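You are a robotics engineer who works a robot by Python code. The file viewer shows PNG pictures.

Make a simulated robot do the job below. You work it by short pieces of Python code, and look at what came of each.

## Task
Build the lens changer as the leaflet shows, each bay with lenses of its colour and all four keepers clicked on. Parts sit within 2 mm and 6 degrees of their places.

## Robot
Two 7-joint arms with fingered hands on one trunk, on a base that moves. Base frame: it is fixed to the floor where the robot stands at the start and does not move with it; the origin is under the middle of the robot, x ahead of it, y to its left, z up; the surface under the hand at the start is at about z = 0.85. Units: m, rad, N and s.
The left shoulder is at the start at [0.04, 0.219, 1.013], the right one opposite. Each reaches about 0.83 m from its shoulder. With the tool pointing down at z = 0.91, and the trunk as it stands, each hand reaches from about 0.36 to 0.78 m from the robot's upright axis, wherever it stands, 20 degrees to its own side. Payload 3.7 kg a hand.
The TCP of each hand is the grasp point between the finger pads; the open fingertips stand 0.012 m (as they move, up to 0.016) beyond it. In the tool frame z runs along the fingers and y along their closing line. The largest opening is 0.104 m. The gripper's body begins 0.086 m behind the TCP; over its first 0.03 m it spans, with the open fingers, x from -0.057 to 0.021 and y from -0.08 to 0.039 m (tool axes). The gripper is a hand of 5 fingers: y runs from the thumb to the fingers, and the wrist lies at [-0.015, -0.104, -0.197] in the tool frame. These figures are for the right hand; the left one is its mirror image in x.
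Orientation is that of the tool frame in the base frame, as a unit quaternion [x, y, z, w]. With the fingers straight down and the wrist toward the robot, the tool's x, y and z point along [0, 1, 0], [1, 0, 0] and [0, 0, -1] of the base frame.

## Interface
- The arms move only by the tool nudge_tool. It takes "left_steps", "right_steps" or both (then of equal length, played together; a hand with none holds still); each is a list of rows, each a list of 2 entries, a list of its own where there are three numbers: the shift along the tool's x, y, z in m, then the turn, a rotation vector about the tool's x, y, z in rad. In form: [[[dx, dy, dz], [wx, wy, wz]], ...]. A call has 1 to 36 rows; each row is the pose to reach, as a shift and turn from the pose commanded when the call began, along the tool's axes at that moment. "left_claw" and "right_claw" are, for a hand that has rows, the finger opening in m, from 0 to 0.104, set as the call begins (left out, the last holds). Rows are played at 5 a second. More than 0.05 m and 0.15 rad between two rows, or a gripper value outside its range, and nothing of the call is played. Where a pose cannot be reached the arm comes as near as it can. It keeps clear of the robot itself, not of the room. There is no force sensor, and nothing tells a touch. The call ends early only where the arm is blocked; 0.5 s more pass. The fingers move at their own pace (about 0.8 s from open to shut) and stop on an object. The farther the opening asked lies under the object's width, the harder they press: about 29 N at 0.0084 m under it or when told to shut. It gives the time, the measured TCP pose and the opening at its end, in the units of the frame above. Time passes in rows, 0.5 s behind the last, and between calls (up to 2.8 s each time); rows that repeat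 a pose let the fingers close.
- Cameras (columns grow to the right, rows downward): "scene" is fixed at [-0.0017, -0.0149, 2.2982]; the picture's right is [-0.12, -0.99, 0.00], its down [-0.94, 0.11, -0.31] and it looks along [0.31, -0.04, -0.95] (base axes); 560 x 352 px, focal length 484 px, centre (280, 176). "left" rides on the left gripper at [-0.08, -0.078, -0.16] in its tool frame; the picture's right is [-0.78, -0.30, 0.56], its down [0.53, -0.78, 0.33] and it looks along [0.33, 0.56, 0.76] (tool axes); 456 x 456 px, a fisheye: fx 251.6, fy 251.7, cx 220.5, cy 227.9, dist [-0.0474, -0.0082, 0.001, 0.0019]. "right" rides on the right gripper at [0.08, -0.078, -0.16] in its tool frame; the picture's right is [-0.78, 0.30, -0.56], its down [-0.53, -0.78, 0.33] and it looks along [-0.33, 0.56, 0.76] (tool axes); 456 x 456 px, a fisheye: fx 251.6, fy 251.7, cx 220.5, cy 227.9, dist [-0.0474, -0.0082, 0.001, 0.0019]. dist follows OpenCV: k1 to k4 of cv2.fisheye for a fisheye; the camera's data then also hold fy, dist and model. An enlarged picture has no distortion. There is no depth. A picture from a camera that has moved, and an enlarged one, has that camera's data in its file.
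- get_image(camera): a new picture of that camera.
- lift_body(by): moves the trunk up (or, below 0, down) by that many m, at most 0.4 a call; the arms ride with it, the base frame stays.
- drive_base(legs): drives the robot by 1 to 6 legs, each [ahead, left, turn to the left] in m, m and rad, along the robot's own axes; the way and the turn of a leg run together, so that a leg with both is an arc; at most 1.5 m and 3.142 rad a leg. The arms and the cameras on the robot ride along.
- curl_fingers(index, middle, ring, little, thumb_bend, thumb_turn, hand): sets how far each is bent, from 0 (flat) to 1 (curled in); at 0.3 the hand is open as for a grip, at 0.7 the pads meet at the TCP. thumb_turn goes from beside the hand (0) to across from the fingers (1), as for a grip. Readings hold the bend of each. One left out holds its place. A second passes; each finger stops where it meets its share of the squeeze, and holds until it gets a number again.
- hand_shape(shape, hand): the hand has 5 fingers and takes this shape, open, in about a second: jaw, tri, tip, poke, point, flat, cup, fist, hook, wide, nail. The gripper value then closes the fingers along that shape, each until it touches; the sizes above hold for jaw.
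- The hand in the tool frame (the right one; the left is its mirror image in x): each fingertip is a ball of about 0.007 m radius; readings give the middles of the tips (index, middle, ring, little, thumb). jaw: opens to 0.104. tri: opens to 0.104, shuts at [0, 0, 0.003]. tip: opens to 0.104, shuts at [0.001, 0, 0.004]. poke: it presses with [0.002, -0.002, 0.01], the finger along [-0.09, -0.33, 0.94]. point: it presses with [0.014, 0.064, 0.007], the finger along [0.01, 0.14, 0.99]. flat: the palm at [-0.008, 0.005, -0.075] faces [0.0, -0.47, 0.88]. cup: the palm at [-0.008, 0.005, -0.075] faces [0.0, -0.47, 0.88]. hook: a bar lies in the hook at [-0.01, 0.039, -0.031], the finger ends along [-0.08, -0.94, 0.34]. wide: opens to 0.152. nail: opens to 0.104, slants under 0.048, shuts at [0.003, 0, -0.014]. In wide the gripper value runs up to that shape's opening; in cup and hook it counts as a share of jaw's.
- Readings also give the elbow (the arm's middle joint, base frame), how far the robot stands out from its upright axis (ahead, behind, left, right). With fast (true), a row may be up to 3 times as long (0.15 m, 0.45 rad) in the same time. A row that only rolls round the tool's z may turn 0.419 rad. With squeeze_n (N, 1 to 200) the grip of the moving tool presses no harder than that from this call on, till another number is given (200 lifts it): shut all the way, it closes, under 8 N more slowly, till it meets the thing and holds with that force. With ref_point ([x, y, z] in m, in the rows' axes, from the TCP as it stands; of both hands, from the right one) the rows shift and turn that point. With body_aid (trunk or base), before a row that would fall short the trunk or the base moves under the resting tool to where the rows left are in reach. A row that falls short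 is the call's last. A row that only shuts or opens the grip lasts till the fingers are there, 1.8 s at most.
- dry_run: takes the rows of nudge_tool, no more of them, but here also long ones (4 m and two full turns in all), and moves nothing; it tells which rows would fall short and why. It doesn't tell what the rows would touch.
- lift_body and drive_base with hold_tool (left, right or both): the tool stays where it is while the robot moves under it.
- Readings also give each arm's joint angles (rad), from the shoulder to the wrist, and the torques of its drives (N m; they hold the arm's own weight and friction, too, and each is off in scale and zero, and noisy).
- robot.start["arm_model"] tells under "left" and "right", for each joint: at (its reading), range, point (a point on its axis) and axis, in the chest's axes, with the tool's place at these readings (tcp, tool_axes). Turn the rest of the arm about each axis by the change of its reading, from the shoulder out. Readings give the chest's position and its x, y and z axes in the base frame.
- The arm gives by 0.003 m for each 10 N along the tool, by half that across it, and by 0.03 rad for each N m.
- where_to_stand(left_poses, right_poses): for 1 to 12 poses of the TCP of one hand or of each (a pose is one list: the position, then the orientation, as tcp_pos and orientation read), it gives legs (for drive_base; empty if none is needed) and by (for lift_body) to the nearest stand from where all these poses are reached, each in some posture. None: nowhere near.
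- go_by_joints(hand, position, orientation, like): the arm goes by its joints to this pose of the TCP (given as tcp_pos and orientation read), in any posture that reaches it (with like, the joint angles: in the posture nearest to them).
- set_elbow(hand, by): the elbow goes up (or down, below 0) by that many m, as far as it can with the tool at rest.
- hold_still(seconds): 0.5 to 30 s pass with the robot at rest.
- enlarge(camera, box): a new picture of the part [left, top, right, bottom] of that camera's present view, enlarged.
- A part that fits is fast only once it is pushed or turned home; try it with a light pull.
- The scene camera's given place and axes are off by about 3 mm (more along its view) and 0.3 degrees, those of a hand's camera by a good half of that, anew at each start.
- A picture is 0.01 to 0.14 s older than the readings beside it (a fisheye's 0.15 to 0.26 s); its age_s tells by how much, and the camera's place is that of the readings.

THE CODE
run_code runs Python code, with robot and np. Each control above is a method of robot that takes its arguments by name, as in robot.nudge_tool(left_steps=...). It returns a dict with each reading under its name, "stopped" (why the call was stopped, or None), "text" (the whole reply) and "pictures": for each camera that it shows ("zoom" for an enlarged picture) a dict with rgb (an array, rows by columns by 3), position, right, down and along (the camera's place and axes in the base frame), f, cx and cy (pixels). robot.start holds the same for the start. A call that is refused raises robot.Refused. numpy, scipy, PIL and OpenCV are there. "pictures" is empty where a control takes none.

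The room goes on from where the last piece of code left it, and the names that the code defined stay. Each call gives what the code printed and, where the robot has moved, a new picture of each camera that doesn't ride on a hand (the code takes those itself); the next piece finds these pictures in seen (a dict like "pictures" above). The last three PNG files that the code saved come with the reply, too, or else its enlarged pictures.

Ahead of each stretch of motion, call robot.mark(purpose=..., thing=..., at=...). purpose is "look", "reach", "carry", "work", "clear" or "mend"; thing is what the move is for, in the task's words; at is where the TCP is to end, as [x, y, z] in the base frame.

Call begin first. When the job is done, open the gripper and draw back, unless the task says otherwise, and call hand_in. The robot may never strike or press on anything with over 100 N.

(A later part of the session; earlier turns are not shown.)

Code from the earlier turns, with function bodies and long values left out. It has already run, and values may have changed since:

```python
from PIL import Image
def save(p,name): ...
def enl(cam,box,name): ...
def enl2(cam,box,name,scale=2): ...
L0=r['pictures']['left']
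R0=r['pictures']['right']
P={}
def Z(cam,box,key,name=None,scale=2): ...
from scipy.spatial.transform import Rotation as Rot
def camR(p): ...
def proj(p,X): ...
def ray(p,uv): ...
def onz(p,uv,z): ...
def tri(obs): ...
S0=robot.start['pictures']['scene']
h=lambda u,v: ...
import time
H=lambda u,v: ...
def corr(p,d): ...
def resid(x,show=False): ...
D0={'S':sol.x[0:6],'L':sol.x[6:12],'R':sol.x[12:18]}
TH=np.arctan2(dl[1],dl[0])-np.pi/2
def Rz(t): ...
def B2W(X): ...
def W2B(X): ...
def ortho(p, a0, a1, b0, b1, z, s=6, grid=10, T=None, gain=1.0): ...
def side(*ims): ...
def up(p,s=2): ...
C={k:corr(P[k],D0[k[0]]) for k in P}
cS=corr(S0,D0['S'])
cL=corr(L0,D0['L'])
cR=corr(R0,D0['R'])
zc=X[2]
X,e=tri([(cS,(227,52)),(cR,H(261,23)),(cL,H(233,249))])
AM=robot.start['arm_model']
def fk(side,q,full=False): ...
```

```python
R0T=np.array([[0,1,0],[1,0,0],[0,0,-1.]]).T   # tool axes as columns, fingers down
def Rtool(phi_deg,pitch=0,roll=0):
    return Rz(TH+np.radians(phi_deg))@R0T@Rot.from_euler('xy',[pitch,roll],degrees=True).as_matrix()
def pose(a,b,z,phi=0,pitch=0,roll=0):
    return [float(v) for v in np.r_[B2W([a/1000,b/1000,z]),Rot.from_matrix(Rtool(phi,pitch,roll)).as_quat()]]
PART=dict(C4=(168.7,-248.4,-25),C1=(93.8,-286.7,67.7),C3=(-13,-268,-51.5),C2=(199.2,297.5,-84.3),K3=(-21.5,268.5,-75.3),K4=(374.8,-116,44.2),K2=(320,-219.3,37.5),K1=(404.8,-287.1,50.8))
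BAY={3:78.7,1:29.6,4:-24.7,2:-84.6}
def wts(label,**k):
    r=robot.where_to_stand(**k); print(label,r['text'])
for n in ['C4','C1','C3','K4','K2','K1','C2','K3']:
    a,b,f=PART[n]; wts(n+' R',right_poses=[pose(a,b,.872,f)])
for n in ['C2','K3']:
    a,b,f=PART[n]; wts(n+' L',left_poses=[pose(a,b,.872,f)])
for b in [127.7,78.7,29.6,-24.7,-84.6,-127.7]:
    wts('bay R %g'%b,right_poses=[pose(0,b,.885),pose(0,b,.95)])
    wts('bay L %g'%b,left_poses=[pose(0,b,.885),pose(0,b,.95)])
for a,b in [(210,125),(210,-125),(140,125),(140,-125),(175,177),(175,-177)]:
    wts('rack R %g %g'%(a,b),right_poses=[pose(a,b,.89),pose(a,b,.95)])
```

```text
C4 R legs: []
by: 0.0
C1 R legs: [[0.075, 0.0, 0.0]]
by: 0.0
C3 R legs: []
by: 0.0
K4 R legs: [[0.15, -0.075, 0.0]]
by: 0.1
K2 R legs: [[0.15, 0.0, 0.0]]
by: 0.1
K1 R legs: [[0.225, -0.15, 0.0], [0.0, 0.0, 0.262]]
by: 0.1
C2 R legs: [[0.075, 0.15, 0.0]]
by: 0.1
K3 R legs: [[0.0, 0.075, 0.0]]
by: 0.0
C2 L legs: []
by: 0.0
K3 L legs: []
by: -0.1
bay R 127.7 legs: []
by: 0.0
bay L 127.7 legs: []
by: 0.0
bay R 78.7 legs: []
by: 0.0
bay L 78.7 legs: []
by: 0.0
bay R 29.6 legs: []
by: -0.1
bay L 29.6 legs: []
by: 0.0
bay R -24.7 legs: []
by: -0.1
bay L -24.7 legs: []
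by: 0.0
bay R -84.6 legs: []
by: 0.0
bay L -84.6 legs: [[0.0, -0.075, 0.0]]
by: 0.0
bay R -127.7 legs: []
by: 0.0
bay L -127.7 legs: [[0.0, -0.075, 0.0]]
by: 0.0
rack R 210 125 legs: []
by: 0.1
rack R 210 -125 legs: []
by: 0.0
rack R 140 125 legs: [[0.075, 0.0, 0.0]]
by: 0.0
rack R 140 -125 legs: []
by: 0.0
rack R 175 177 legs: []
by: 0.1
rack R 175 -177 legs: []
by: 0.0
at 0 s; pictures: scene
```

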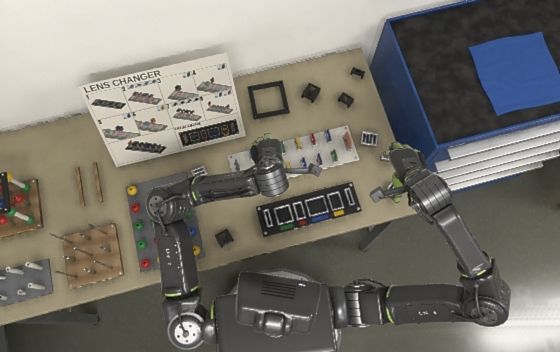

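```python
LIM={s:np.array(AM[s]['range']) for s in ['left','right']}
def rodr(ax,t):
    K=np.array([[0,-ax[2],ax[1]],[ax[2],0,-ax[0]],[-ax[1],ax[0],0]]); return np.eye(3)+np.sin(t)*K+(1-np.cos(t))*K@K
AMn={}
for s in ['left','right']:
    m=AM[s]; T=np.array(m['tool_axes']).T; u,_,vt=np.linalg.svd(T)
    ax=np.array(m['axis']); ax/=np.linalg.norm(ax,axis=1)[:,None]
    AMn[s]=(ax,np.array(m['point']),np.array(m['at']),np.array(m['tcp']),u@vt)
def fk(side,q,full=False):
    ax,pt,at,tcp,T=AMn[side]; R=np.eye(3); t=np.zeros(3); pts=np.zeros((7,3));axs=np.zeros((7,3))
    for i in range(7):
        pts[i]=R@pt[i]+t; axs[i]=R@ax[i]
        Ri=rodr(ax[i],q[i]-at[i]); t=R@(pt[i]-Ri@pt[i])+t; R=R@Ri
    if full: return R@tcp+t,R@T,pts,axs
    return R@tcp+t,R@T
def ik(side,p,R,q0,n=60,null=0.0,clip=True):
    q=np.array(q0,float); L=LIM[side]
    for it in range(n):
        pp,RR,pts,axs=fk(side,q,True)
        e=np.r_[p-pp,0.3*Rot.from_matrix(R@RR.T).as_rotvec()]
        J=np.vstack([np.cross(axs,pp-pts).T,0.3*axs.T])
        Ji=J.T@np.linalg.inv(J@J.T+1e-5*np.eye(6))
        dq=Ji@e
        if null:
            g=np.exp(-(q-L[:,0])/0.12)-np.exp(-(L[:,1]-q)/0.12)
            dq+=np.clip(null*(np.eye(7)-Ji@J)@g,-.1,.1)
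        elif np.linalg.norm(e)<1e-5: break
        dq*=min(1,0.3/np.abs(dq).max()); q+=dq
        if clip: q=np.clip(q,L[:,0],L[:,1])
    pp,RR,pts,axs=fk(side,q,True)
    return q,np.linalg.norm(np.r_[p-pp,0.3*Rot.from_matrix(R@RR.T).as_rotvec()]),pts
def manifold(side,p,R,q0):
    # sweep the self-motion from seed, ignoring limits
    q,e,_=ik(side,p,R,q0,clip=False)
    if e>1e-3: return []
    out=[]
    for sg in (1,-1):
        qq=q.copy(); prev=None
        for k in range(40):
            pp,RR,pts,axs=fk(side,qq,True); J=np.vstack([np.cross(axs,pp-pts).T,0.3*axs.T])
            nv=np.linalg.svd(J)[2][-1]
            if prev is None: nv*=sg
            elif nv@prev<0: nv=-nv
            prev=nv; qq,e,pts=ik(side,p,R,qq+0.1*nv,n=4,clip=False)
            L=LIM[side]; out.append((min((qq-L[:,0]).min(),(L[:,1]-qq).min()),qq.copy(),pts))
    return out
def tochest(pw,Rw,stand):
    x,y,hd,dz=stand; Rc=Rz(hd); return Rc.T@(pw-np.array([x,y,1.0117+dz])),Rc.T@Rw
def best(side,a,b,z,phi,stand,pitch=0,roll=0,q0=None):
    p,R=tochest(B2W([a/1000,b/1000,z]),Rtool(phi,pitch,roll),stand)
    m=manifold(side,p,R,AM[side]['at'] if q0 is None else q0)
    if not m: return None
    return max(m,key=lambda t:t[0])
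t0=time.time()
tests=[('C3',-13,-268,.87,-51.5),('C4',168.7,-248.4,.87,-25),('C1',93.8,-286.7,.87,67.7),('b128',0,128,.9,0),('b79',0,79,.885,0),('b30',0,30,.885,0),('b-25',0,-25,.885,0),('b-25h',0,-25,.94,0),('b-85',0,-85,.885,0),('r140,125',140,125,.89,0),('r210,125',210,125,.89,0),('r210,25',210,25,.89,0),('r210,-125',210,-125,.89,0),('r140,-25',140,-25,.94,0)]
for dz in [-0.1,0,0.1,0.2]:
    print('dz',dz)
    for n,a,b,z,f in tests:
        r=best('right',a,b,z,f,(0,0,0,dz))
        print('  ',n,None if r is None else (round(r[0],2),r[1].round(2),(r[2][3]+[0,0,1.0117+dz]).round(2)))
print(time.time()-t0)
```

```text
dz -0.1
   C3 (np.float64(0.32), array([ 0.21,  2.21,  0.02,  2.2 , -1.56,  1.26, -1.72]), array([ 0.02, -0.47,  1.1 ]))
   C4 (np.float64(0.4), array([-0.73,  2.17,  0.9 ,  1.63, -1.62,  1.18, -2.25]), array([ 0.18, -0.47,  1.05]))
   C1 (np.float64(-1.18), array([-1.82,  2.27,  2.78,  1.1 , -1.58,  2.12, -4.18]), array([ 0.25, -0.46,  0.88]))
   b128 (np.float64(-0.14), array([-0.78,  2.71,  1.57,  2.2 , -1.44,  1.45, -1.5 ]), array([ 0.25, -0.33,  1.12]))
   b79 (np.float64(0.04), array([-0.86,  2.53,  1.58,  2.3 , -1.5 ,  1.48, -1.56]), array([ 0.24, -0.38,  1.09]))
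   b30 (np.float64(0.16), array([-0.51,  2.39,  1.19,  2.35, -1.4 ,  1.21, -1.73]), array([ 0.17, -0.42,  1.12]))
   b-25 (np.float64(0.14), array([-0.09,  2.4 ,  0.65,  2.37, -1.27,  0.9 , -2.01]), array([ 0.08, -0.42,  1.15]))
   b-25h (np.float64(0.28), array([-0.22,  2.28,  0.96,  2.23, -1.2 ,  1.2 , -2.09]), array([ 0.1 , -0.45,  1.12]))
   b-85 (np.float64(0.17), array([ 0.11,  2.35,  0.33,  2.34, -1.2 ,  0.83, -2.29]), array([ 0.03, -0.44,  1.14]))
   r140,125 (np.float64(-0.21), array([-1.09,  2.78,  1.58,  1.78, -1.71,  1.47, -1.83]), array([ 0.31, -0.31,  1.05]))
   r210,125 (np.float64(-0.3), array([-1.15,  2.87,  1.57,  1.5 , -1.75,  1.41, -2.03]), array([ 0.32, -0.28,  1.04]))
   r210,25 (np.float64(-0.05), array([-1.16,  2.61,  1.56,  1.6 , -1.73,  1.38, -2.18]), array([ 0.3 , -0.36,  1.03]))
   r210,-125 (np.float64(0.22), array([-0.92,  2.34,  1.17,  1.55, -1.48,  1.12, -2.54]), array([ 0.23, -0.43,  1.05]))
   r140,-25 (np.float64(0.17), array([-0.95,  2.4 ,  1.51,  1.79, -1.56,  1.43, -2.21]), array([ 0.24, -0.42,  1.06]))
dz 0
   C3 (np.float64(0.18), array([ 0.04,  2.16, -0.14,  2.33, -1.89,  1.1 , -1.44]), array([ 0.05, -0.48,  1.19]))
   C4 (np.float64(0.38), array([-0.77,  2.19,  0.64,  1.74, -1.76,  0.91, -2.05]), array([ 0.19, -0.47,  1.14]))
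   C1 (np.float64(-1.26), array([-2.15,  2.23,  2.88,  1.23, -1.58,  1.96, -4.27]), array([ 0.22, -0.46,  0.92]))
   b128 (np.float64(-0.19), array([-1.16,  2.76,  1.59,  2.37, -1.8 ,  1.59, -1.28]), array([ 0.32, -0.32,  1.14]))
   b79 (np.float64(-0.0), array([-1.14,  2.57,  1.5 ,  2.47, -1.86,  1.51, -1.36]), array([ 0.29, -0.37,  1.13]))
   b30 (np.float64(-0.01), array([-0.52,  2.56,  0.84,  2.53, -1.81,  0.93, -1.36]), array([ 0.19, -0.38,  1.24]))
   b-25 (np.float64(-0.03), array([-0.41,  2.36,  0.64,  2.55, -1.83,  0.88, -1.58]), array([ 0.15, -0.43,  1.22]))
   b-25h (np.float64(0.05), array([-0.16,  2.43,  0.58,  2.46, -1.48,  0.81, -1.83]), array([ 0.1 , -0.42,  1.25]))
   b-85 (np.float64(-0.0), array([-0.17,  2.23,  0.3 ,  2.51, -1.8 ,  0.77, -1.86]), array([ 0.09, -0.46,  1.21]))
   r140,125 (np.float64(-0.2), array([-1.3 ,  2.76,  1.52,  1.92, -1.96,  1.43, -1.7 ]), array([ 0.33, -0.32,  1.09]))
   r210,125 (np.float64(-0.27), array([-1.37,  2.84,  1.55,  1.63, -1.98,  1.36, -1.9 ]), array([ 0.34, -0.29,  1.08]))
   r210,25 (np.float64(-0.03), array([-1.18,  2.59,  1.3 ,  1.73, -1.84,  1.13, -2.  ]), array([ 0.3 , -0.37,  1.11]))
   r210,-125 (np.float64(0.21), array([-0.91,  2.36,  0.86,  1.69, -1.58,  0.81, -2.38]), array([ 0.23, -0.43,  1.15]))
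   r140,-25 (np.float64(0.2), array([-0.95,  2.36,  1.23,  1.98, -1.7 ,  1.17, -2.04]), array([ 0.24, -0.43,  1.15]))
dz 0.1
   C3 (np.float64(0.18), array([ 0.77,  1.56, -0.95,  2.33, -2.35,  1.45, -1.52]), array([ 0.06, -0.53,  1.11]))
   C4 (np.float64(0.22), array([-0.93,  2.27,  0.48,  1.75, -2.  ,  0.67, -1.75]), array([ 0.22, -0.45,  1.23]))
   C1 (np.float64(-1.4), array([-2.38,  2.21,  2.84,  1.24, -1.56,  1.74, -4.4 ]), array([ 0.19, -0.47,  0.99]))
   b128 (np.float64(-0.25), array([-1.39,  2.81,  1.36,  2.42, -2.17,  1.59, -1.15]), array([ 0.34, -0.3 ,  1.16]))
   b79 (np.float64(-0.1), array([-1.25,  2.67,  1.13,  2.5 , -2.25,  1.4 , -1.12]), array([ 0.32, -0.35,  1.2 ]))
   b30 (np.float64(-0.05), array([-1.17,  2.47,  1.01,  2.56, -2.32,  1.29, -1.23]), array([ 0.28, -0.4 ,  1.21]))
   b-25 (np.float64(-0.07), array([-1.2 ,  2.16,  1.01,  2.58, -2.35,  1.24, -1.51]), array([ 0.22, -0.47,  1.17]))
   b-25h (np.float64(-0.07), array([-0.95,  2.15,  1.03,  2.58, -2.07,  1.21, -1.58]), array([ 0.2 , -0.47,  1.21]))
   b-85 (np.float64(-0.03), array([-0.98,  1.91,  0.77,  2.54, -2.32,  1.06, -1.77]), array([ 0.15, -0.51,  1.17]))
   r140,125 (np.float64(-0.23), array([-1.38,  2.8 ,  1.28,  1.95, -2.16,  1.26, -1.52]), array([ 0.34, -0.31,  1.17]))
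   r210,125 (np.float64(-0.29), array([-1.44,  2.85,  1.33,  1.66, -2.12,  1.18, -1.74]), array([ 0.35, -0.29,  1.15]))
   r210,25 (np.float64(-0.09), array([-1.24,  2.65,  1.05,  1.76, -2.03,  0.92, -1.78]), array([ 0.31, -0.35,  1.2 ]))
   r210,-125 (np.float64(0.13), array([-1.02,  2.43,  0.67,  1.71, -1.82,  0.57, -2.11]), array([ 0.26, -0.41,  1.23]))
   r140,-25 (np.float64(0.15), array([-1.  ,  2.41,  0.95,  2.07, -1.96,  0.94, -1.8 ]), array([ 0.25, -0.42,  1.24]))
dz 0.2
   C3 (np.float64(0.23), array([ 1.69,  1.43, -2.28,  2.21, -2.63,  1.23, -1.23]), array([ 0.1 , -0.53,  1.21]))
   C4 (np.float64(0.03), array([-1.12,  2.52,  0.22,  1.64, -2.45,  0.41, -1.08]), array([ 0.28, -0.4 ,  1.31]))
   C1 (np.float64(-1.58), array([ 0.64,  0.89, -0.37,  1.12, -1.58,  1.56, -4.58]), array([ 0.18, -0.46,  1.06]))
   b128 (np.float64(-0.37), array([-1.47,  2.93,  1.  ,  2.33, -2.47,  1.45, -0.95]), array([ 0.35, -0.27,  1.23]))
   b79 (np.float64(-0.27), array([-1.4 ,  2.83,  0.82,  2.38, -2.6 ,  1.33, -0.89]), array([ 0.34, -0.3 ,  1.25]))
   b30 (np.float64(-0.19), array([-1.34,  2.66,  0.7 ,  2.44, -2.72,  1.24, -0.94]), array([ 0.32, -0.35,  1.26]))
   b-25 (np.float64(-0.03), array([-1.18,  2.56,  0.46,  2.45, -2.87,  1.06, -0.9 ]), array([ 0.3 , -0.38,  1.3 ]))
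   b-25h (np.float64(-0.03), array([-1.17,  2.3 ,  0.73,  2.54, -2.59,  1.14, -1.28]), array([ 0.25, -0.45,  1.29]))
   b-85 (np.float64(-0.01), array([-1.16,  2.17,  0.46,  2.42, -2.88,  0.93, -1.28]), array([ 0.22, -0.47,  1.27]))
   r140,125 (np.float64(-0.33), array([-1.47,  2.89,  1.03,  1.86, -2.36,  1.1 , -1.32]), array([ 0.35, -0.28,  1.23]))
   r210,125 (np.float64(-0.38), array([-1.5 ,  2.95,  1.06,  1.58, -2.25,  0.96, -1.53]), array([ 0.35, -0.26,  1.22]))
   r210,25 (np.float64(-0.22), array([-1.33,  2.78,  0.81,  1.68, -2.26,  0.72, -1.48]), array([ 0.34, -0.32,  1.27]))
   r210,-125 (np.float64(-0.04), array([-1.19,  2.58,  0.49,  1.63, -2.26,  0.36, -1.6 ]), array([ 0.3 , -0.38,  1.3 ]))
   r140,-25 (np.float64(0.02), array([-1.12,  2.55,  0.72,  2.04, -2.32,  0.77, -1.44]), array([ 0.29, -0.38,  1.32]))
7.335307359695435
at 0 s; pictures: none, as the robot has not moved
```

```python
def unit(v): return v/np.linalg.norm(v)
def sub1(w,u,v):
    up_=u-w*(w@u); vp=v-w*(w@v); return np.arctan2(w@np.cross(up_,vp),up_@vp)
def sph(w1,w2,w3,R):
    # R = e^{w1 t1} e^{w2 t2} e^{w3 t3}
    u=w3; v=R@w3; c=w1@w2
    al=(c*(w2@u)-w1@v)/(c*c-1); be=(c*(w1@v)-w2@u)/(c*c-1); n=np.cross(w1,w2)
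    g2=(1-al*al-be*be-2*al*be*c)/(n@n)
    if g2<0: g2=0
    out=[]
    for sg in (1,-1):
        z=al*w1+be*w2+sg*np.sqrt(g2)*n
        t2=sub1(w2,u,z); t1=sub1(w1,z,v)
        R3=(rodr(w1,t1)@rodr(w2,t2)).T@R; p=unit(np.cross(w3,w2))
        out.append(np.array([t1,t2,sub1(w3,p,R3@p)]))
    return out
def wrapq(q,L):
    mid=L.mean(1); return (q-mid+np.pi)%(2*np.pi)-np.pi+mid
def allik(side,p,R,N=72):
    ax,pt,at,tcp,T=AMn[side]; L=LIM[side]
    S,E,W=pt[1],pt[3],pt[5]; Rt=R@T.T; Wd=p+Rt@(W-tcp); d=np.linalg.norm(Wd-S)
    l1=np.linalg.norm(E-S);l2=np.linalg.norm(W-E)
    c=(d*d-l1*l1-l2*l2)/(2*l1*l2)
    if abs(c)>1: return []
    t4=np.arccos(c)-np.arccos(unit(E-S)@unit(W-E))
    R4=rodr(ax[3],t4); W1=E+R4@(W-E)
    u=unit(W1-S); v=unit(Wd-S); cr=np.cross(u,v); Ra=rodr(unit(cr),np.arctan2(np.linalg.norm(cr),u@v))
    out=[]
    for ps in np.linspace(0,2*np.pi,N,endpoint=False):
        Rs=rodr(v,ps)@Ra; Ew=S+Rs@(E-S)
        ws=sph(ax[4],ax[5],ax[6],(Rs@R4).T@Rt)
        for sh in sph(ax[0],ax[1],ax[2],Rs):
            for w in ws:
                q=wrapq(at+np.r_[sh,t4,w],L)
                out.append((min((q-L[:,0]).min(),(L[:,1]-q).min()),q,Ew))
    return out
def bests(side,a,b,z,phi,stand,pitch=0,roll=0):
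    p,R=tochest(B2W([a/1000,b/1000,z]),Rtool(phi,pitch,roll),stand)
    o=allik(side,p,R); res={}
    for m,q,E in o:
        key=('+' if q[5]>0 else '-')+('u' if q[1]>np.pi/2 else 'd')
        if m>0 and (key not in res or m>res[key][0]): res[key]=(m,q,E+[0,0,1.0117+stand[3]])
    return res
def rep(side,tests,stand):
    print(side,'stand',stand)
    for t in tests:
        n,a,b,z,f=t[:5]; r=bests(side,a,b,z,f,stand,*t[5:])
        print('  %-10s'%n,' | '.join('%s %.2f %s E%s'%(k,v[0],np.round(v[1],1),np.round(v[2],2)) for k,v in sorted(r.items())))
rep('right',tests,(0,0,0,-0.1))
ltests=[('C2',199.2,297.5,.87,-84.3),('K3',-21.5,268.5,.87,-75.3),('b128',0,128,.9,0),('b79',0,79,.885,0),('b30',0,30,.885,0),('b-25',0,-25,.885,0),('b-85',0,-85,.885,0),('r140,125',140,125,.89,0),('r210,125',210,125,.89,0),('r210,25',210,25,.89,0),('r175,177',175,177,.9,0)]
rep('left',ltests,(0,0,0,-0.1))
```

```text
right stand (0, 0, 0, -0.1)
  C3         +d 0.16 [ 2.6  1.4 -2.   2.2 -1.8  1.8 -1.8] E[ 0.08 -0.53  0.96] | +u 0.32 [ 0.2  2.   0.2  2.2 -1.7  1.5 -1.7] E[ 0.04 -0.51  1.04] | -d 0.17 [ 2.6  1.4 -2.   2.2  1.3 -1.8  1.4] E[ 0.08 -0.53  0.96] | -u 0.32 [ 0.2  2.   0.2  2.2  1.5 -1.5  1.4] E[ 0.04 -0.51  1.04]
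  C4         +d 0.66 [ 2.1  1.  -1.8  1.6 -1.8  1.3 -2.3] E[ 0.19 -0.48  1.  ] | +u 0.38 [-0.7  2.2  0.9  1.6 -1.6  1.2 -2.2] E[ 0.18 -0.47  1.05] | -d 0.66 [ 2.1  1.  -1.8  1.6  1.4 -1.3  0.9] E[ 0.19 -0.48  1.  ] | -u 0.38 [-0.7  2.2  0.9  1.6  1.5 -1.2  0.9] E[ 0.18 -0.47  1.05]
  C1         +d 0.41 [ 2.2  1.1 -2.1  1.1 -0.7  1.6  1.9] E[ 0.18 -0.49  1.  ] | +u 0.41 [-0.7  2.2  0.7  1.1 -0.5  1.5  1.8] E[ 0.18 -0.48  1.04] | -d 0.41 [ 2.2  1.1 -2.1  1.1  2.4 -1.6 -1.3] E[ 0.18 -0.49  1.  ] | -u 0.29 [-0.8  2.1  0.8  1.1  2.6 -1.5 -1.3] E[ 0.18 -0.48  1.03]
  b128       +d 0.32 [ 2.6  0.4 -1.8  2.2 -1.3  1.2 -1.5] E[ 0.2  -0.33  1.16] | -d 0.32 [ 2.6  0.4 -1.8  2.2  1.8 -1.2  1.6] E[ 0.2  -0.33  1.16]
  b79        +d 0.21 [ 2.7  0.5 -2.   2.3 -1.3  1.1 -1.6] E[ 0.16 -0.36  1.17] | +u 0.04 [-0.9  2.5  1.6  2.3 -1.5  1.5 -1.6] E[ 0.25 -0.38  1.09] | -d 0.21 [ 2.7  0.5 -2.   2.3  1.8 -1.1  1.5] E[ 0.16 -0.36  1.17] | -u 0.04 [-0.9  2.5  1.6  2.3  1.6 -1.5  1.6] E[ 0.25 -0.38  1.09]
  b30        +d 0.16 [ 2.7  0.7 -2.1  2.4 -1.4  1.1 -1.8] E[ 0.15 -0.41  1.14] | +u 0.16 [-0.5  2.4  1.2  2.4 -1.4  1.2 -1.7] E[ 0.16 -0.42  1.13] | -d 0.16 [ 2.7  0.7 -2.1  2.4  1.8 -1.1  1.4] E[ 0.15 -0.41  1.14] | -u 0.16 [-0.5  2.4  1.2  2.4  1.7 -1.2  1.4] E[ 0.16 -0.42  1.13]
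  b-25       +d 0.14 [ 2.8  0.9 -2.2  2.4 -1.4  1.2 -1.9] E[ 0.12 -0.46  1.11] | +u 0.14 [-0.2  2.3  0.7  2.4 -1.3  1.  -2. ] E[ 0.09 -0.44  1.14] | -d 0.14 [ 2.8  0.9 -2.2  2.4  1.8 -1.2  1.2] E[ 0.12 -0.46  1.11] | -u 0.14 [-0.2  2.3  0.7  2.4  1.8 -1.   1.2] E[ 0.09 -0.44  1.14]
  b-25h      +d 0.28 [ 2.7  0.9 -1.9  2.2 -1.3  1.4 -2. ] E[ 0.14 -0.46  1.09] | +u 0.28 [-0.3  2.3  1.   2.2 -1.2  1.2 -2.1] E[ 0.1  -0.45  1.12] | -d 0.28 [ 2.7  0.9 -1.9  2.2  1.9 -1.4  1.1] E[ 0.14 -0.46  1.09] | -u 0.28 [-0.3  2.3  1.   2.2  1.9 -1.2  1.1] E[ 0.1  -0.45  1.12]
  b-85       +d 0.17 [ 2.8  1.2 -2.2  2.3 -1.4  1.3 -2.2] E[ 0.1  -0.5   1.04] | +u 0.17 [-0.   2.2  0.5  2.3 -1.3  1.  -2.2] E[ 0.06 -0.47  1.1 ] | -d 0.17 [ 2.8  1.2 -2.2  2.3  1.7 -1.3  1. ] E[ 0.1  -0.5   1.04] | -u 0.17 [-0.   2.2  0.5  2.3  1.8 -1.   0.9] E[ 0.06 -0.47  1.1 ]
  r140,125   +d 0.69 [ 2.2  0.4 -1.7  1.8 -1.6  1.3 -1.8] E[ 0.29 -0.31  1.09] | -d 0.69 [ 2.2  0.4 -1.7  1.8  1.6 -1.3  1.3] E[ 0.29 -0.31  1.09]
  r210,125   +d 0.67 [ 2.1  0.3 -1.7  1.5 -1.6  1.3 -2. ] E[ 0.31 -0.28  1.07] | -d 0.67 [ 2.1  0.3 -1.7  1.5  1.5 -1.3  1.1] E[ 0.31 -0.28  1.07]
  r210,25    +d 0.75 [ 2.1  0.5 -1.8  1.6 -1.6  1.3 -2.2] E[ 0.29 -0.36  1.06] | -d 0.75 [ 2.1  0.5 -1.8  1.6  1.5 -1.3  1. ] E[ 0.29 -0.36  1.06]
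  r210,-125  +d 0.47 [ 2.1  0.8 -1.8  1.6 -1.6  1.2 -2.5] E[ 0.24 -0.44  1.02] | +u 0.22 [-0.9  2.3  1.1  1.6 -1.5  1.1 -2.5] E[ 0.23 -0.43  1.05] | -d 0.77 [ 2.1  0.8 -1.8  1.6  1.6 -1.2  0.6] E[ 0.24 -0.44  1.02] | -u 0.22 [-0.9  2.3  1.1  1.6  1.7 -1.1  0.6] E[ 0.23 -0.43  1.05]
  r140,-25   +d 0.66 [ 2.3  0.7 -1.8  1.8 -1.5  1.3 -2.2] E[ 0.23 -0.41  1.08] | +u 0.16 [-0.9  2.4  1.5  1.8 -1.5  1.4 -2.2] E[ 0.24 -0.42  1.06] | -d 0.66 [ 2.3  0.7 -1.8  1.8  1.7 -1.3  0.9] E[ 0.23 -0.41  1.08] | -u 0.16 [-0.9  2.4  1.5  1.8  1.6 -1.4  0.9] E[ 0.24 -0.42  1.06]
left stand (0, 0, 0, -0.1)
  C2         +d 0.63 [ 2.1  0.8 -1.9  1.5 -0.8  1.2  2.4] E[0.24 0.44 1.02] | +u 0.20 [-1.   2.3  1.1  1.5 -0.7  1.2  2.3] E[0.23 0.44 1.04] | -d 0.66 [ 1.9  0.8 -1.6  1.5  2.2 -1.3 -0.7] E[0.25 0.45 0.99] | -u 0.20 [-1.   2.3  1.1  1.5  2.4 -1.2 -0.8] E[0.23 0.44 1.04]
  K3         +d 0.14 [ 1.4  0.9 -0.6  2.4 -1.3  1.6 -2.8] E[0.25 0.45 0.88] | +u 0.14 [-0.1  2.3  0.6  2.4 -0.6  0.7  2.8] E[0.08 0.46 1.12] | -d 0.14 [ 1.4  0.9 -0.6  2.4  1.9 -1.6  0.4] E[0.25 0.45 0.88] | -u 0.14 [-0.9  2.   1.5  2.4  2.1 -1.1  0.1] E[0.16 0.5  1.01]
  b128       +d 0.45 [ 2.5  0.2 -1.7  2.1 -1.3  1.5 -1.2] E[0.24 0.28 1.15] | -d 0.45 [ 2.5  0.2 -1.7  2.1  1.8 -1.5  1.9] E[0.24 0.28 1.15]
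  b79        +d 0.47 [ 2.4  0.1 -1.7  1.9 -1.4  1.5 -1.2] E[0.25 0.22 1.15] | -d 0.47 [ 2.4  0.1 -1.7  1.9  1.8 -1.5  2. ] E[0.25 0.22 1.15]
  b30        +d 0.33 [ 2.3 -0.1 -1.6  1.8 -1.5  1.6 -1.2] E[0.28 0.18 1.12] | -d 0.33 [ 2.3 -0.1 -1.6  1.8  1.7 -1.6  2. ] E[0.28 0.18 1.12]
  b-25       +d 0.17 [ 2.3 -0.2 -1.6  1.5 -1.5  1.7 -1.2] E[0.27 0.13 1.11] | -d 0.17 [ 2.3 -0.2 -1.6  1.5  1.6 -1.7  1.9] E[0.27 0.13 1.11]
  b-85       
  r140,125   +d 0.63 [ 2.3  0.3 -1.9  1.7 -1.5  1.4 -1.6] E[0.27 0.28 1.12] | -d 0.63 [ 2.3  0.3 -1.9  1.7  1.6 -1.4  1.6] E[0.27 0.28 1.12]
  r210,125   +d 0.63 [ 2.2  0.2 -1.9  1.5 -1.5  1.3 -1.8] E[0.29 0.27 1.1 ] | -d 0.63 [ 2.2  0.2 -1.9  1.5  1.6 -1.3  1.4] E[0.29 0.27 1.1 ]
  r210,25    +d 0.34 [ 2.  -0.1 -1.6  1.1 -1.8  1.6 -1.8] E[0.33 0.18 1.04] | -d 0.34 [ 2.  -0.1 -1.6  1.1  1.3 -1.6  1.3] E[0.33 0.18 1.04]
  r175,177   +d 0.64 [ 2.3  0.4 -1.9  1.7 -1.5  1.3 -1.7] E[0.26 0.33 1.11] | -d 0.64 [ 2.3  0.4 -1.9  1.7  1.6 -1.3  1.4] E[0.26 0.33 1.11]
at 0 s; pictures: none, as the robot has not moved
```

```python
def stand_b(a0,b0,hd,dz):
    w=B2W([a0/1000,b0/1000,0]); return (w[0],w[1],TH+np.radians(hd),dz)
print(W2B([0,0,0]))
def marg(side,t,stand,key='-d'):
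    n,a,b,z,f=t[:5]; p,R=tochest(B2W([a/1000,b/1000,z]),Rtool(f,*t[5:]),stand)
    o=allik(side,p,R,36); m=[x[0] for x in o if x[1][5]<0 and x[1][1]<np.pi/2 and x[2][2]+1.0117+stand[3]>0.98]
    return max(m) if m else -9
def ok_robot(side,t,stand):
    n,a,b,z,f=t[:5]; p,R=tochest(B2W([a/1000,b/1000,z]),Rtool(f,*t[5:]),stand)
    ps=[float(v) for v in np.r_[p+[0,0,1.0117],Rot.from_matrix(R).as_quat()]]
    r=robot.where_to_stand(**{side+'_poses':[ps]}); return r['text'].replace('\n',' ')
TA=[('C2',199.2,297.5,.87,95.7),('K3',-21.5,268.5,.87,104.7),('C1',93.8,-286.7,.87,67.7),('C3',-13,-268,.87,-51.5),('b79',0,79,.885,0),('b30',0,30,.885,0),('b-25',0,-25,.885,0),('b-85',0,-85,.885,0),('r210,125',210,125,.89,0),('r140,125',140,125,.89,0),('gray',175,177,.9,0)]
for st in [(0,0,0,-0.1),(0,0,0,-0.15)]:
    print(st)
    for t in TA: print('  ',t[0],round(marg('right',t,st),2),ok_robot('right',t,st))
TB=[('K4',374.8,-116,.872,44.2),('K2',320,-219.3,.872,37.5),('K1',404.8,-287.1,.872,50.8),('K1r',404.8,-287.1,.872,50.8,0,-20),('K1r',404.8,-287.1,.872,50.8,0,20),('b30',0,30,.905,0),('b-25',0,-25,.905,0),('b-85',0,-85,.905,0),('b128',0,128,.91,0),('gray',175,177,.9,0)]
for st in [(-320,0,0,-.05),(-300,0,0,-.05),(-280,0,0,-.05),(-300,50,10,-.05),(-320,50,20,-.05),(-320,100,20,-.05),(-330,100,30,-.05)]:
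    s_=stand_b(*st); print(st,np.round(s_,3),[ (t[0],round(float(marg('right',t,s_)),2)) for t in TB])
```

```text
[-0.3195  0.1856  0.    ]
(0, 0, 0, -0.1)
   C2 0.09 legs: [[0.15, 0.0, 0.0]] by: 0.1
   K3 0.59 legs: [] by: 0.1
   C1 0.41 legs: [[0.075, 0.0, 0.0]] by: 0.0
   C3 0.06 legs: [] by: 0.0
   b79 0.21 legs: [] by: 0.0
   b30 0.16 legs: [] by: 0.0
   b-25 0.14 legs: [] by: 0.0
   b-85 0.17 legs: [] by: 0.0
   r210,125 0.65 legs: [] by: 0.2
   r140,125 0.68 legs: [[0.075, 0.0, 0.0]] by: 0.0
   gray 0.57 legs: [] by: 0.2
(0, 0, 0, -0.15)
   C2 -9 legs: [[0.15, 0.0, 0.0]] by: 0.1
   K3 0.57 legs: [] by: 0.1
   C1 0.24 legs: [[0.075, -0.075, 0.0]] by: 0.0
   C3 0.03 legs: [] by: 0.0
   b79 0.33 legs: [] by: 0.0
   b30 0.29 legs: [] by: 0.0
   b-25 0.27 legs: [] by: 0.0
   b-85 0.27 legs: [] by: 0.0
   r210,125 0.63 legs: [[0.0, 0.075, 0.0]] by: 0.0
   r140,125 0.6 legs: [[0.0, 0.0, 0.262]] by: 0.0
   gray 0.54 legs: [] by: 0.2
(-320, 0, 0, -0.05) [ 0.026 -0.184  0.143 -0.05 ] [('K4', 0.47), ('K2', 0.91), ('K1', -9.0), ('K1r', 0.52), ('K1r', -9.0), ('b30', 0.35), ('b-25', 0.21), ('b-85', 0.09), ('b128', 0.31), ('gray', 0.16)]
(-300, 0, 0, -0.05) [ 0.046 -0.181  0.143 -0.05 ] [('K4', 0.73), ('K2', 0.9), ('K1', -9.0), ('K1r', 0.75), ('K1r', -9.0), ('b30', 0.31), ('b-25', 0.17), ('b-85', 0.04), ('b128', 0.29), ('gray', 0.17)]
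(-280, 0, 0, -0.05) [ 0.066 -0.178  0.143 -0.05 ] [('K4', 0.82), ('K2', 0.86), ('K1', -9.0), ('K1r', 0.93), ('K1r', -9.0), ('b30', 0.28), ('b-25', 0.13), ('b-85', -0.0), ('b128', 0.28), ('gray', 0.18)]
(-300, 50, 10, -0.05) [ 0.039 -0.131  0.317 -0.05 ] [('K4', 0.86), ('K2', 0.82), ('K1', -9.0), ('K1r', 0.93), ('K1r', -9.0), ('b30', 0.09), ('b-25', -0.04), ('b-85', -0.12), ('b128', 0.37), ('gray', 0.51)]
(-320, 50, 20, -0.05) [ 0.019 -0.134  0.492 -0.05 ] [('K4', 0.84), ('K2', 0.73), ('K1', -9.0), ('K1r', 0.87), ('K1r', -9.0), ('b30', 0.02), ('b-25', -0.09), ('b-85', -0.17), ('b128', 0.3), ('gray', 0.58)]
(-320, 100, 20, -0.05) [ 0.012 -0.085  0.492 -0.05 ] [('K4', 0.83), ('K2', 0.77), ('K1', -9.0), ('K1r', 0.83), ('K1r', -9.0), ('b30', -0.08), ('b-25', -0.16), ('b-85', -0.19), ('b128', 0.15), ('gray', 0.56)]
(-330, 100, 30, -0.05) [ 0.002 -0.086  0.666 -0.05 ] [('K4', 0.76), ('K2', 0.66), ('K1', -9.0), ('K1r', 0.72), ('K1r', -9.0), ('b30', -0.16), ('b-25', -0.22), ('b-85', -0.22), ('b128', 0.07), ('gray', 0.52)]
at 0 s; pictures: scene
```

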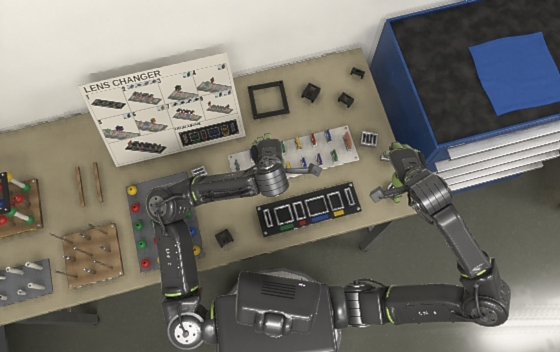

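```python
def marg2(side,t,stand):
    n,a,b,z,f=t[:5]; p,R=tochest(B2W([a/1000,b/1000,z]),Rtool(f,*t[5:]),stand)
    o=allik(side,p,R,36); m=[x[0] for x in o if x[1][5]<0 and x[2][2]+1.0117+stand[3]>0.97]
    return max(m) if m else -9
TR=[('C3',-13,-268,.87,-51.5),('C1',93.8,-286.7,.87,67.7),('K4',374.8,-116,.872,44.2),('K1r',404.8,-287.1,.872,50.8,0,-20),('b79',0,79,.885,0),('b-25',0,-25,.885,0),('b-85',0,-85,.885,0),('b128',0,128,.91,0),('r210,125',210,125,.89,0),('r140,125',140,125,.89,0)]
TL=[('C2',199.2,297.5,.87,-84.3),('K3',-21.5,268.5,.87,-75.3),('b-85',0,-85,.885,0),('b-128',0,-128,.91,0)]
print([t[0] for t in TR+TL])
for a0 in (-345,-320):
  for b0,hd in ((-20,0),(20,0),(50,0),(50,-8),(20,-8),(-20,-8)):
    for dz in (-.06,-.12):
        s_=stand_b(a0,b0,hd,dz); print(a0,b0,hd,dz,np.round([marg2('right',t,s_) for t in TR],2),np.round([marg2('left',t,s_) for t in TL],2))
# base footprint and table leg
cSb=corr(P['S_body'],D0['S'])
for z in (0,0.1,0.2,0.3): print(z,W2B(onz(cSb,H(958,250),z)).round(3), onz(cSb,H(600,322),z).round(3), onz(corr(P['L_base'],D0['L']),H(720,640),z).round(3),onz(corr(P['R_base'],D0['R']),H(460,750),z).round(3))
```

```text
['C3', 'C1', 'K4', 'K1r', 'b79', 'b-25', 'b-85', 'b128', 'r210,125', 'r140,125', 'C2', 'K3', 'b-85', 'b-128']
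-345 -20 0 -0.06 [ 0.07  0.69 -9.   -9.    0.41  0.3   0.17  0.27  0.2   0.28] [0.46 0.43 0.5  0.38]
-345 -20 0 -0.12 [ 0.19  0.59 -9.   -9.    0.43  0.42  0.3   0.28  0.16  0.26] [0.33 0.43 0.52 0.39]
-345 20 0 -0.06 [ 0.06  0.69 -9.   -9.    0.47  0.21  0.11  0.39  0.34  0.41] [0.48 0.35 0.37 0.25]
-345 20 0 -0.12 [ 0.18  0.6  -9.   -9.    0.55  0.33  0.24  0.41  0.31  0.39] [0.42 0.42 0.4  0.27]
-345 50 0 -0.06 [ 0.06  0.62 -9.   -9.    0.39  0.16  0.07  0.48  0.44  0.49] [0.54 0.31 0.28 0.16]
-345 50 0 -0.12 [ 0.19  0.46 -9.   -9.    0.5   0.28  0.21  0.5   0.41  0.48] [0.43 0.41 0.31 0.17]
-345 50 -8 -0.06 [ 0.16  0.65 -9.   -9.    0.48  0.25  0.17  0.38  0.25  0.34] [0.53 0.22 0.4  0.28]
-345 50 -8 -0.12 [ 0.27  0.57 -9.   -9.    0.54  0.37  0.29  0.4   0.21  0.33] [0.49 0.33 0.41 0.29]
-345 20 -8 -0.06 [ 0.16  0.63 -9.   -9.    0.42  0.3   0.2   0.28  0.15  0.25] [0.53 0.27 0.47 0.37]
-345 20 -8 -0.12 [ 0.27  0.55 -9.   -9.    0.45  0.42  0.32  0.3   0.1   0.23] [0.43 0.38 0.49 0.38]
-345 -20 -8 -0.06 [ 0.17  0.73 -9.   -9.    0.3   0.39  0.27  0.16 -0.01  0.11] [0.47 0.35 0.42 0.48]
-345 -20 -8 -0.12 [ 0.28  0.64 -9.   -9.    0.32  0.5   0.38  0.18 -0.08  0.09] [0.37 0.4  0.49 0.46]
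-320 -20 0 -0.06 [-0.    0.65  0.42  0.55  0.39  0.24  0.11  0.25  0.24  0.29] [0.48 0.35 0.45 0.36]
-320 -20 0 -0.12 [ 0.12  0.57 -9.    0.23  0.42  0.36  0.24  0.28  0.2   0.28] [0.38 0.32 0.5  0.39]
-320 20 0 -0.06 [-0.02  0.68  0.44  0.41  0.42  0.15  0.04  0.38  0.37  0.42] [0.51 0.27 0.36 0.24]
-320 20 0 -0.12 [ 0.11  0.46 -9.   -9.    0.49  0.27  0.18  0.4   0.35  0.41] [0.44 0.38 0.39 0.26]
-320 50 0 -0.06 [-0.01  0.63  0.43  0.12  0.33  0.09  0.    0.46  0.47  0.5 ] [0.57 0.23 0.26 0.15]
-320 50 0 -0.12 [ 0.12  0.48 -9.   -9.    0.45  0.22  0.14  0.44  0.44  0.49] [0.45 0.34 0.3  0.17]
-320 50 -8 -0.06 [ 0.08  0.64 -9.   -9.    0.41  0.18  0.09  0.37  0.29  0.36] [0.55 0.15 0.37 0.26]
-320 50 -8 -0.12 [ 0.2   0.55 -9.   -9.    0.5   0.3   0.22  0.4   0.26  0.35] [0.51 0.26 0.4  0.27]
-320 20 -8 -0.06 [ 0.08  0.65 -9.   -9.    0.41  0.23  0.13  0.28  0.19  0.26] [0.54 0.2  0.44 0.35]
-320 20 -8 -0.12 [ 0.2   0.53 -9.   -9.    0.45  0.35  0.26  0.31  0.16  0.26] [0.46 0.31 0.48 0.37]
-320 -20 -8 -0.06 [ 0.09  0.74 -9.   -9.    0.29  0.32  0.2   0.15  0.05  0.13] [0.5  0.28 0.37 0.46]
-320 -20 -8 -0.12 [ 0.21  0.65 -9.   -9.    0.33  0.44  0.32  0.18  0.    0.12] [0.38 0.31 0.48 0.44]
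0 [-0.07  -0.301  0.   ] [ 0.287 -0.059  0.   ] [-0.274 -0.226  0.   ] [ 0.214 -0.142  0.   ]
0.1 [-0.081 -0.28   0.1  ] [ 0.274 -0.057  0.1  ] [-0.224 -0.218  0.1  ] [ 0.217 -0.15   0.1  ]
0.2 [-0.092 -0.259  0.2  ] [ 0.262 -0.055  0.2  ] [-0.174 -0.21   0.2  ] [ 0.22  -0.158  0.2  ]
0.3 [-0.103 -0.239  0.3  ] [ 0.249 -0.053  0.3  ] [-0.125 -0.202  0.3  ] [ 0.222 -0.165  0.3  ]
at 0 s; pictures: none, as the robot has not moved
```

```python
SA=stand_b(-350,20,0,-.12); print(SA)
def rep(side,tests,stand):
    print(side,'stand',np.round(stand,3))
    for t in tests:
        n,a,b,z,f=t[:5]; r=bests(side,a,b,z,f,stand,*t[5:])
        print('  %-10s'%n,' | '.join('%s %.2f %s E%s'%(k,v[0],np.round(v[1],1),np.round(v[2],2)) for k,v in sorted(r.items()) if k[0]=='-'), '||', ok_robot(side,t,stand))
TR2=[('C3',-13,-268,.87,-51.5),('C3h',-13,-268,.94,-51.5),('C3alt',-13,-268,.87,128.5),('C4',168.7,-248.4,.87,-25),('C1',93.8,-286.7,.87,67.7),('b79',0,79,.885,0),('b-25',0,-25,.885,0),('b-85',0,-85,.885,0),('b128',0,128,.91,0),('r210,125',210,125,.89,0),('r140,125',140,125,.89,0),('r210,-125',210,-125,.89,0),('r140,-125',140,-125,.89,0)]
rep('right',TR2,SA); rep('left',TL+[('b79',0,79,.905,0),('gray',175,177,.9,0)],SA)
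```

```text
(np.float64(-0.006622260249306067), np.float64(-0.16828782526317101), np.float64(0.14275423842357804), -0.12)
right stand [-0.007 -0.168  0.143 -0.12 ]
  C3         -d 0.16 [ 2.8  1.  -2.2  2.3  1.7 -1.8  2. ] E[ 0.11 -0.47  1.07] | -u 0.19 [-0.2  2.3  0.7  2.3  1.8 -1.6  1.9] E[ 0.09 -0.45  1.1 ] || legs: [] by: 0.0
  C3h        -d 0.07 [ 2.9  0.9 -2.2  2.1  1.8 -1.9  1.8] E[ 0.1  -0.46  1.09] | -u 0.24 [-0.1  2.3  0.8  2.1  1.9 -1.7  1.8] E[ 0.07 -0.44  1.12] || legs: [] by: 0.0
  C3alt      -d 0.21 [ 2.5  1.1 -2.2  1.7  2.7 -1.8 -1.6] E[ 0.15 -0.49  1.02] | -u 0.21 [-0.6  2.1  0.9  1.7  2.7 -1.8 -1.6] E[ 0.15 -0.49  1.02] || legs: [] by: 0.0
  C4         -d 0.55 [ 2.3  0.9 -2.   1.8  1.4 -1.5  1.3] E[ 0.21 -0.44  1.04] | -u 0.28 [-0.8  2.3  1.2  1.8  1.4 -1.5  1.3] E[ 0.21 -0.44  1.04] || legs: [] by: 0.0
  C1         -d 0.60 [ 2.2  1.2 -1.8  1.6  2.3 -1.4 -0.7] E[ 0.16 -0.5   0.97] | -u 0.47 [-0.7  2.   0.9  1.6  2.4 -1.3 -0.8] E[ 0.15 -0.5   1.  ] || legs: [] by: 0.0
  b79        -d 0.56 [ 2.4  0.2 -1.7  1.9  1.7 -1.5  1.7] E[ 0.25 -0.25  1.13] || legs: [] by: 0.0
  b-25       -d 0.34 [ 2.5  0.5 -1.8  2.2  1.8 -1.3  1.6] E[ 0.21 -0.35  1.13] || legs: [] by: 0.0
  b-85       -d 0.25 [ 2.7  0.7 -1.9  2.3  1.8 -1.3  1.5] E[ 0.17 -0.4   1.12] | -u 0.15 [-0.8  2.4  1.5  2.3  1.7 -1.5  1.5] E[ 0.22 -0.41  1.07] || legs: [] by: 0.0
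  b128       -d 0.41 [ 2.4  0.  -1.6  1.7  1.8 -1.5  1.7] E[ 0.25 -0.2   1.13] || legs: [] by: 0.1
  r210,125   -d 0.30 [ 2.  -0.1 -1.5  1.   1.3 -1.5  1.1] E[ 0.33 -0.16  1.02] || legs: [[0.075, 0.0, 0.0]] by: 0.1
  r140,125   -d 0.39 [ 2.1 -0.  -1.6  1.3  1.4 -1.5  1.4] E[ 0.32 -0.19  1.05] || legs: [] by: 0.1
  r210,-125  -d 0.72 [ 2.2  0.6 -1.8  1.6  1.5 -1.3  1. ] E[ 0.27 -0.38  1.05] | -u 0.04 [-1.1  2.5  1.5  1.6  1.4 -1.4  1. ] E[ 0.28 -0.38  1.02] || legs: [] by: 0.0
  r140,-125  -d 0.63 [ 2.3  0.7 -1.8  1.8  1.5 -1.4  1.1] E[ 0.24 -0.41  1.05] | -u 0.15 [-1.   2.4  1.5  1.8  1.5 -1.4  1.1] E[ 0.25 -0.41  1.03] || legs: [] by: 0.0
left stand [-0.007 -0.168  0.143 -0.12 ]
  C2         -d 0.41 [ 2.   0.7 -1.8  0.9  2.4 -1.6 -1.2] E[0.27 0.41 0.99] | -u 0.11 [-1.   2.5  1.1  0.9  2.6 -1.6 -1.3] E[0.27 0.41 1.01] || legs: [[0.075, 0.075, 0.0]] by: 0.0
  K3         -d 0.47 [ 1.9  1.3 -1.3  2.   2.2 -1.5 -0.4] E[0.13 0.53 0.92] | -u 0.47 [-0.7  1.8  1.2  2.   2.3 -1.4 -0.5] E[0.1  0.52 0.96] || legs: [] by: 0.0
  b-85       -d 0.40 [ 2.3 -0.  -1.5  1.8  1.6 -1.6  1.8] E[0.28 0.2  1.1 ] || legs: [] by: 0.0
  b-128      -d 0.27 [ 2.4 -0.1 -1.6  1.6  1.7 -1.6  1.7] E[0.25 0.16 1.12] || legs: [] by: 0.0
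  b79        -d 0.37 [ 2.4  0.5 -1.6  2.1  1.7 -1.6  1.6] E[0.24 0.37 1.09] || legs: [] by: 0.0
  gray       -d 0.68 [ 2.3  0.7 -1.8  1.7  1.6 -1.3  1. ] E[0.24 0.4  1.05] | -u 0.11 [-1.   2.5  1.5  1.7  1.5 -1.5  1. ] E[0.26 0.41 1.02] || legs: [] by: 0.0
at 0 s; pictures: scene
```

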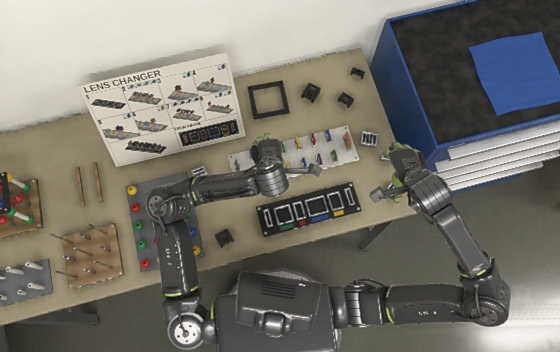

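```python
SA=stand_b(-340,35,0,-.11); print(SA)
LOG=[]; last=dict(robot.start)
def keep(r,tag=''):
    global last
    last={k:v for k,v in r.items() if k!='pictures'}; last['tag']=tag; LOG.append(last)
    if r.get('stopped'): print('STOPPED',r['stopped'])
    return r
def leg_to(dx,dy,th):
    if abs(th)<1e-6: return [float(dx),float(dy),0.]
    V=np.array([[np.sin(th),-(1-np.cos(th))],[1-np.cos(th),np.sin(th)]])/th
    v=np.linalg.solve(V,[dx,dy]); return [float(v[0]),float(v[1]),float(th)]
robot.mark(purpose='reach',thing='three-slot carrier',at=[float(v) for v in B2W([-.013,-.268,.87])])
r=keep(robot.drive_base(legs=[leg_to(SA[0],SA[1],SA[2])]),'drive'); print(r['text'])
```

```text
(np.float64(0.001141970716588614), np.float64(-0.1520177079461926), np.float64(0.14275423842357804), -0.11)
t: 2.1
left_tcp_pos: [0.4256, -0.1414, 1.0808]
left_orientation: [0.656, 0.755, 0.001, -0.001]
left_finger_gap: 0.1036
left_shape: jaw
left_bend: [0.3, 0.3, 0.3, 0.3, 0.3, 0.97]
left_fingertips: [[-0.0069, 0.0583, 0.0035], [0.0113, 0.0588, 0.0035], [0.0284, 0.0601, 0.0001], [0.0424, 0.0573, -0.0191], [0.0003, -0.0594, 0.0022]]
left_joint angles: [1.951, 0.084, -1.093, 1.578, 1.283, -2.012, 1.365]
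left_joint torques: [13.02, 1.23, 4.69, -1.44, -0.56, 0.24, -0.2]
left_elbow: [0.2984, 0.1148, 1.1384]
right_tcp_pos: [0.3674, -0.4322, 1.1761]
right_orientation: [0.655, 0.756, 0.0, 0.0]
right_finger_gap: 0.1034
right_shape: jaw
right_bend: [0.3, 0.3, 0.3, 0.3, 0.3, 0.97]
right_fingertips: [[0.0062, 0.0583, 0.0032], [-0.0112, 0.0593, 0.0044], [-0.0283, 0.0586, 0.0003], [-0.0427, 0.0566, -0.0188], [-0.0004, -0.0592, 0.002]]
right_joint angles: [0.239, 2.225, 0.585, 1.758, -0.974, 1.538, -2.644]
right_joint torques: [3.87, 8.65, 4.41, -3.93, -0.23, -0.69, -0.07]
right_elbow: [0.075, -0.617, 1.2133]
trunk travel left (down, up): [-0.25, 0.221]
robot x, y, heading: [0.0025, -0.1562, 0.14]
stands out: [0.499, 0.419, 0.292, 0.545]
chest position: [0.0025, -0.1556, 1.0123]
chest axes: [[0.9901, 0.1405, -0.0003], [-0.1405, 0.9901, 0.0017], [0.0006, -0.0017, 1.0]]
at 2 s; pictures: scene
```

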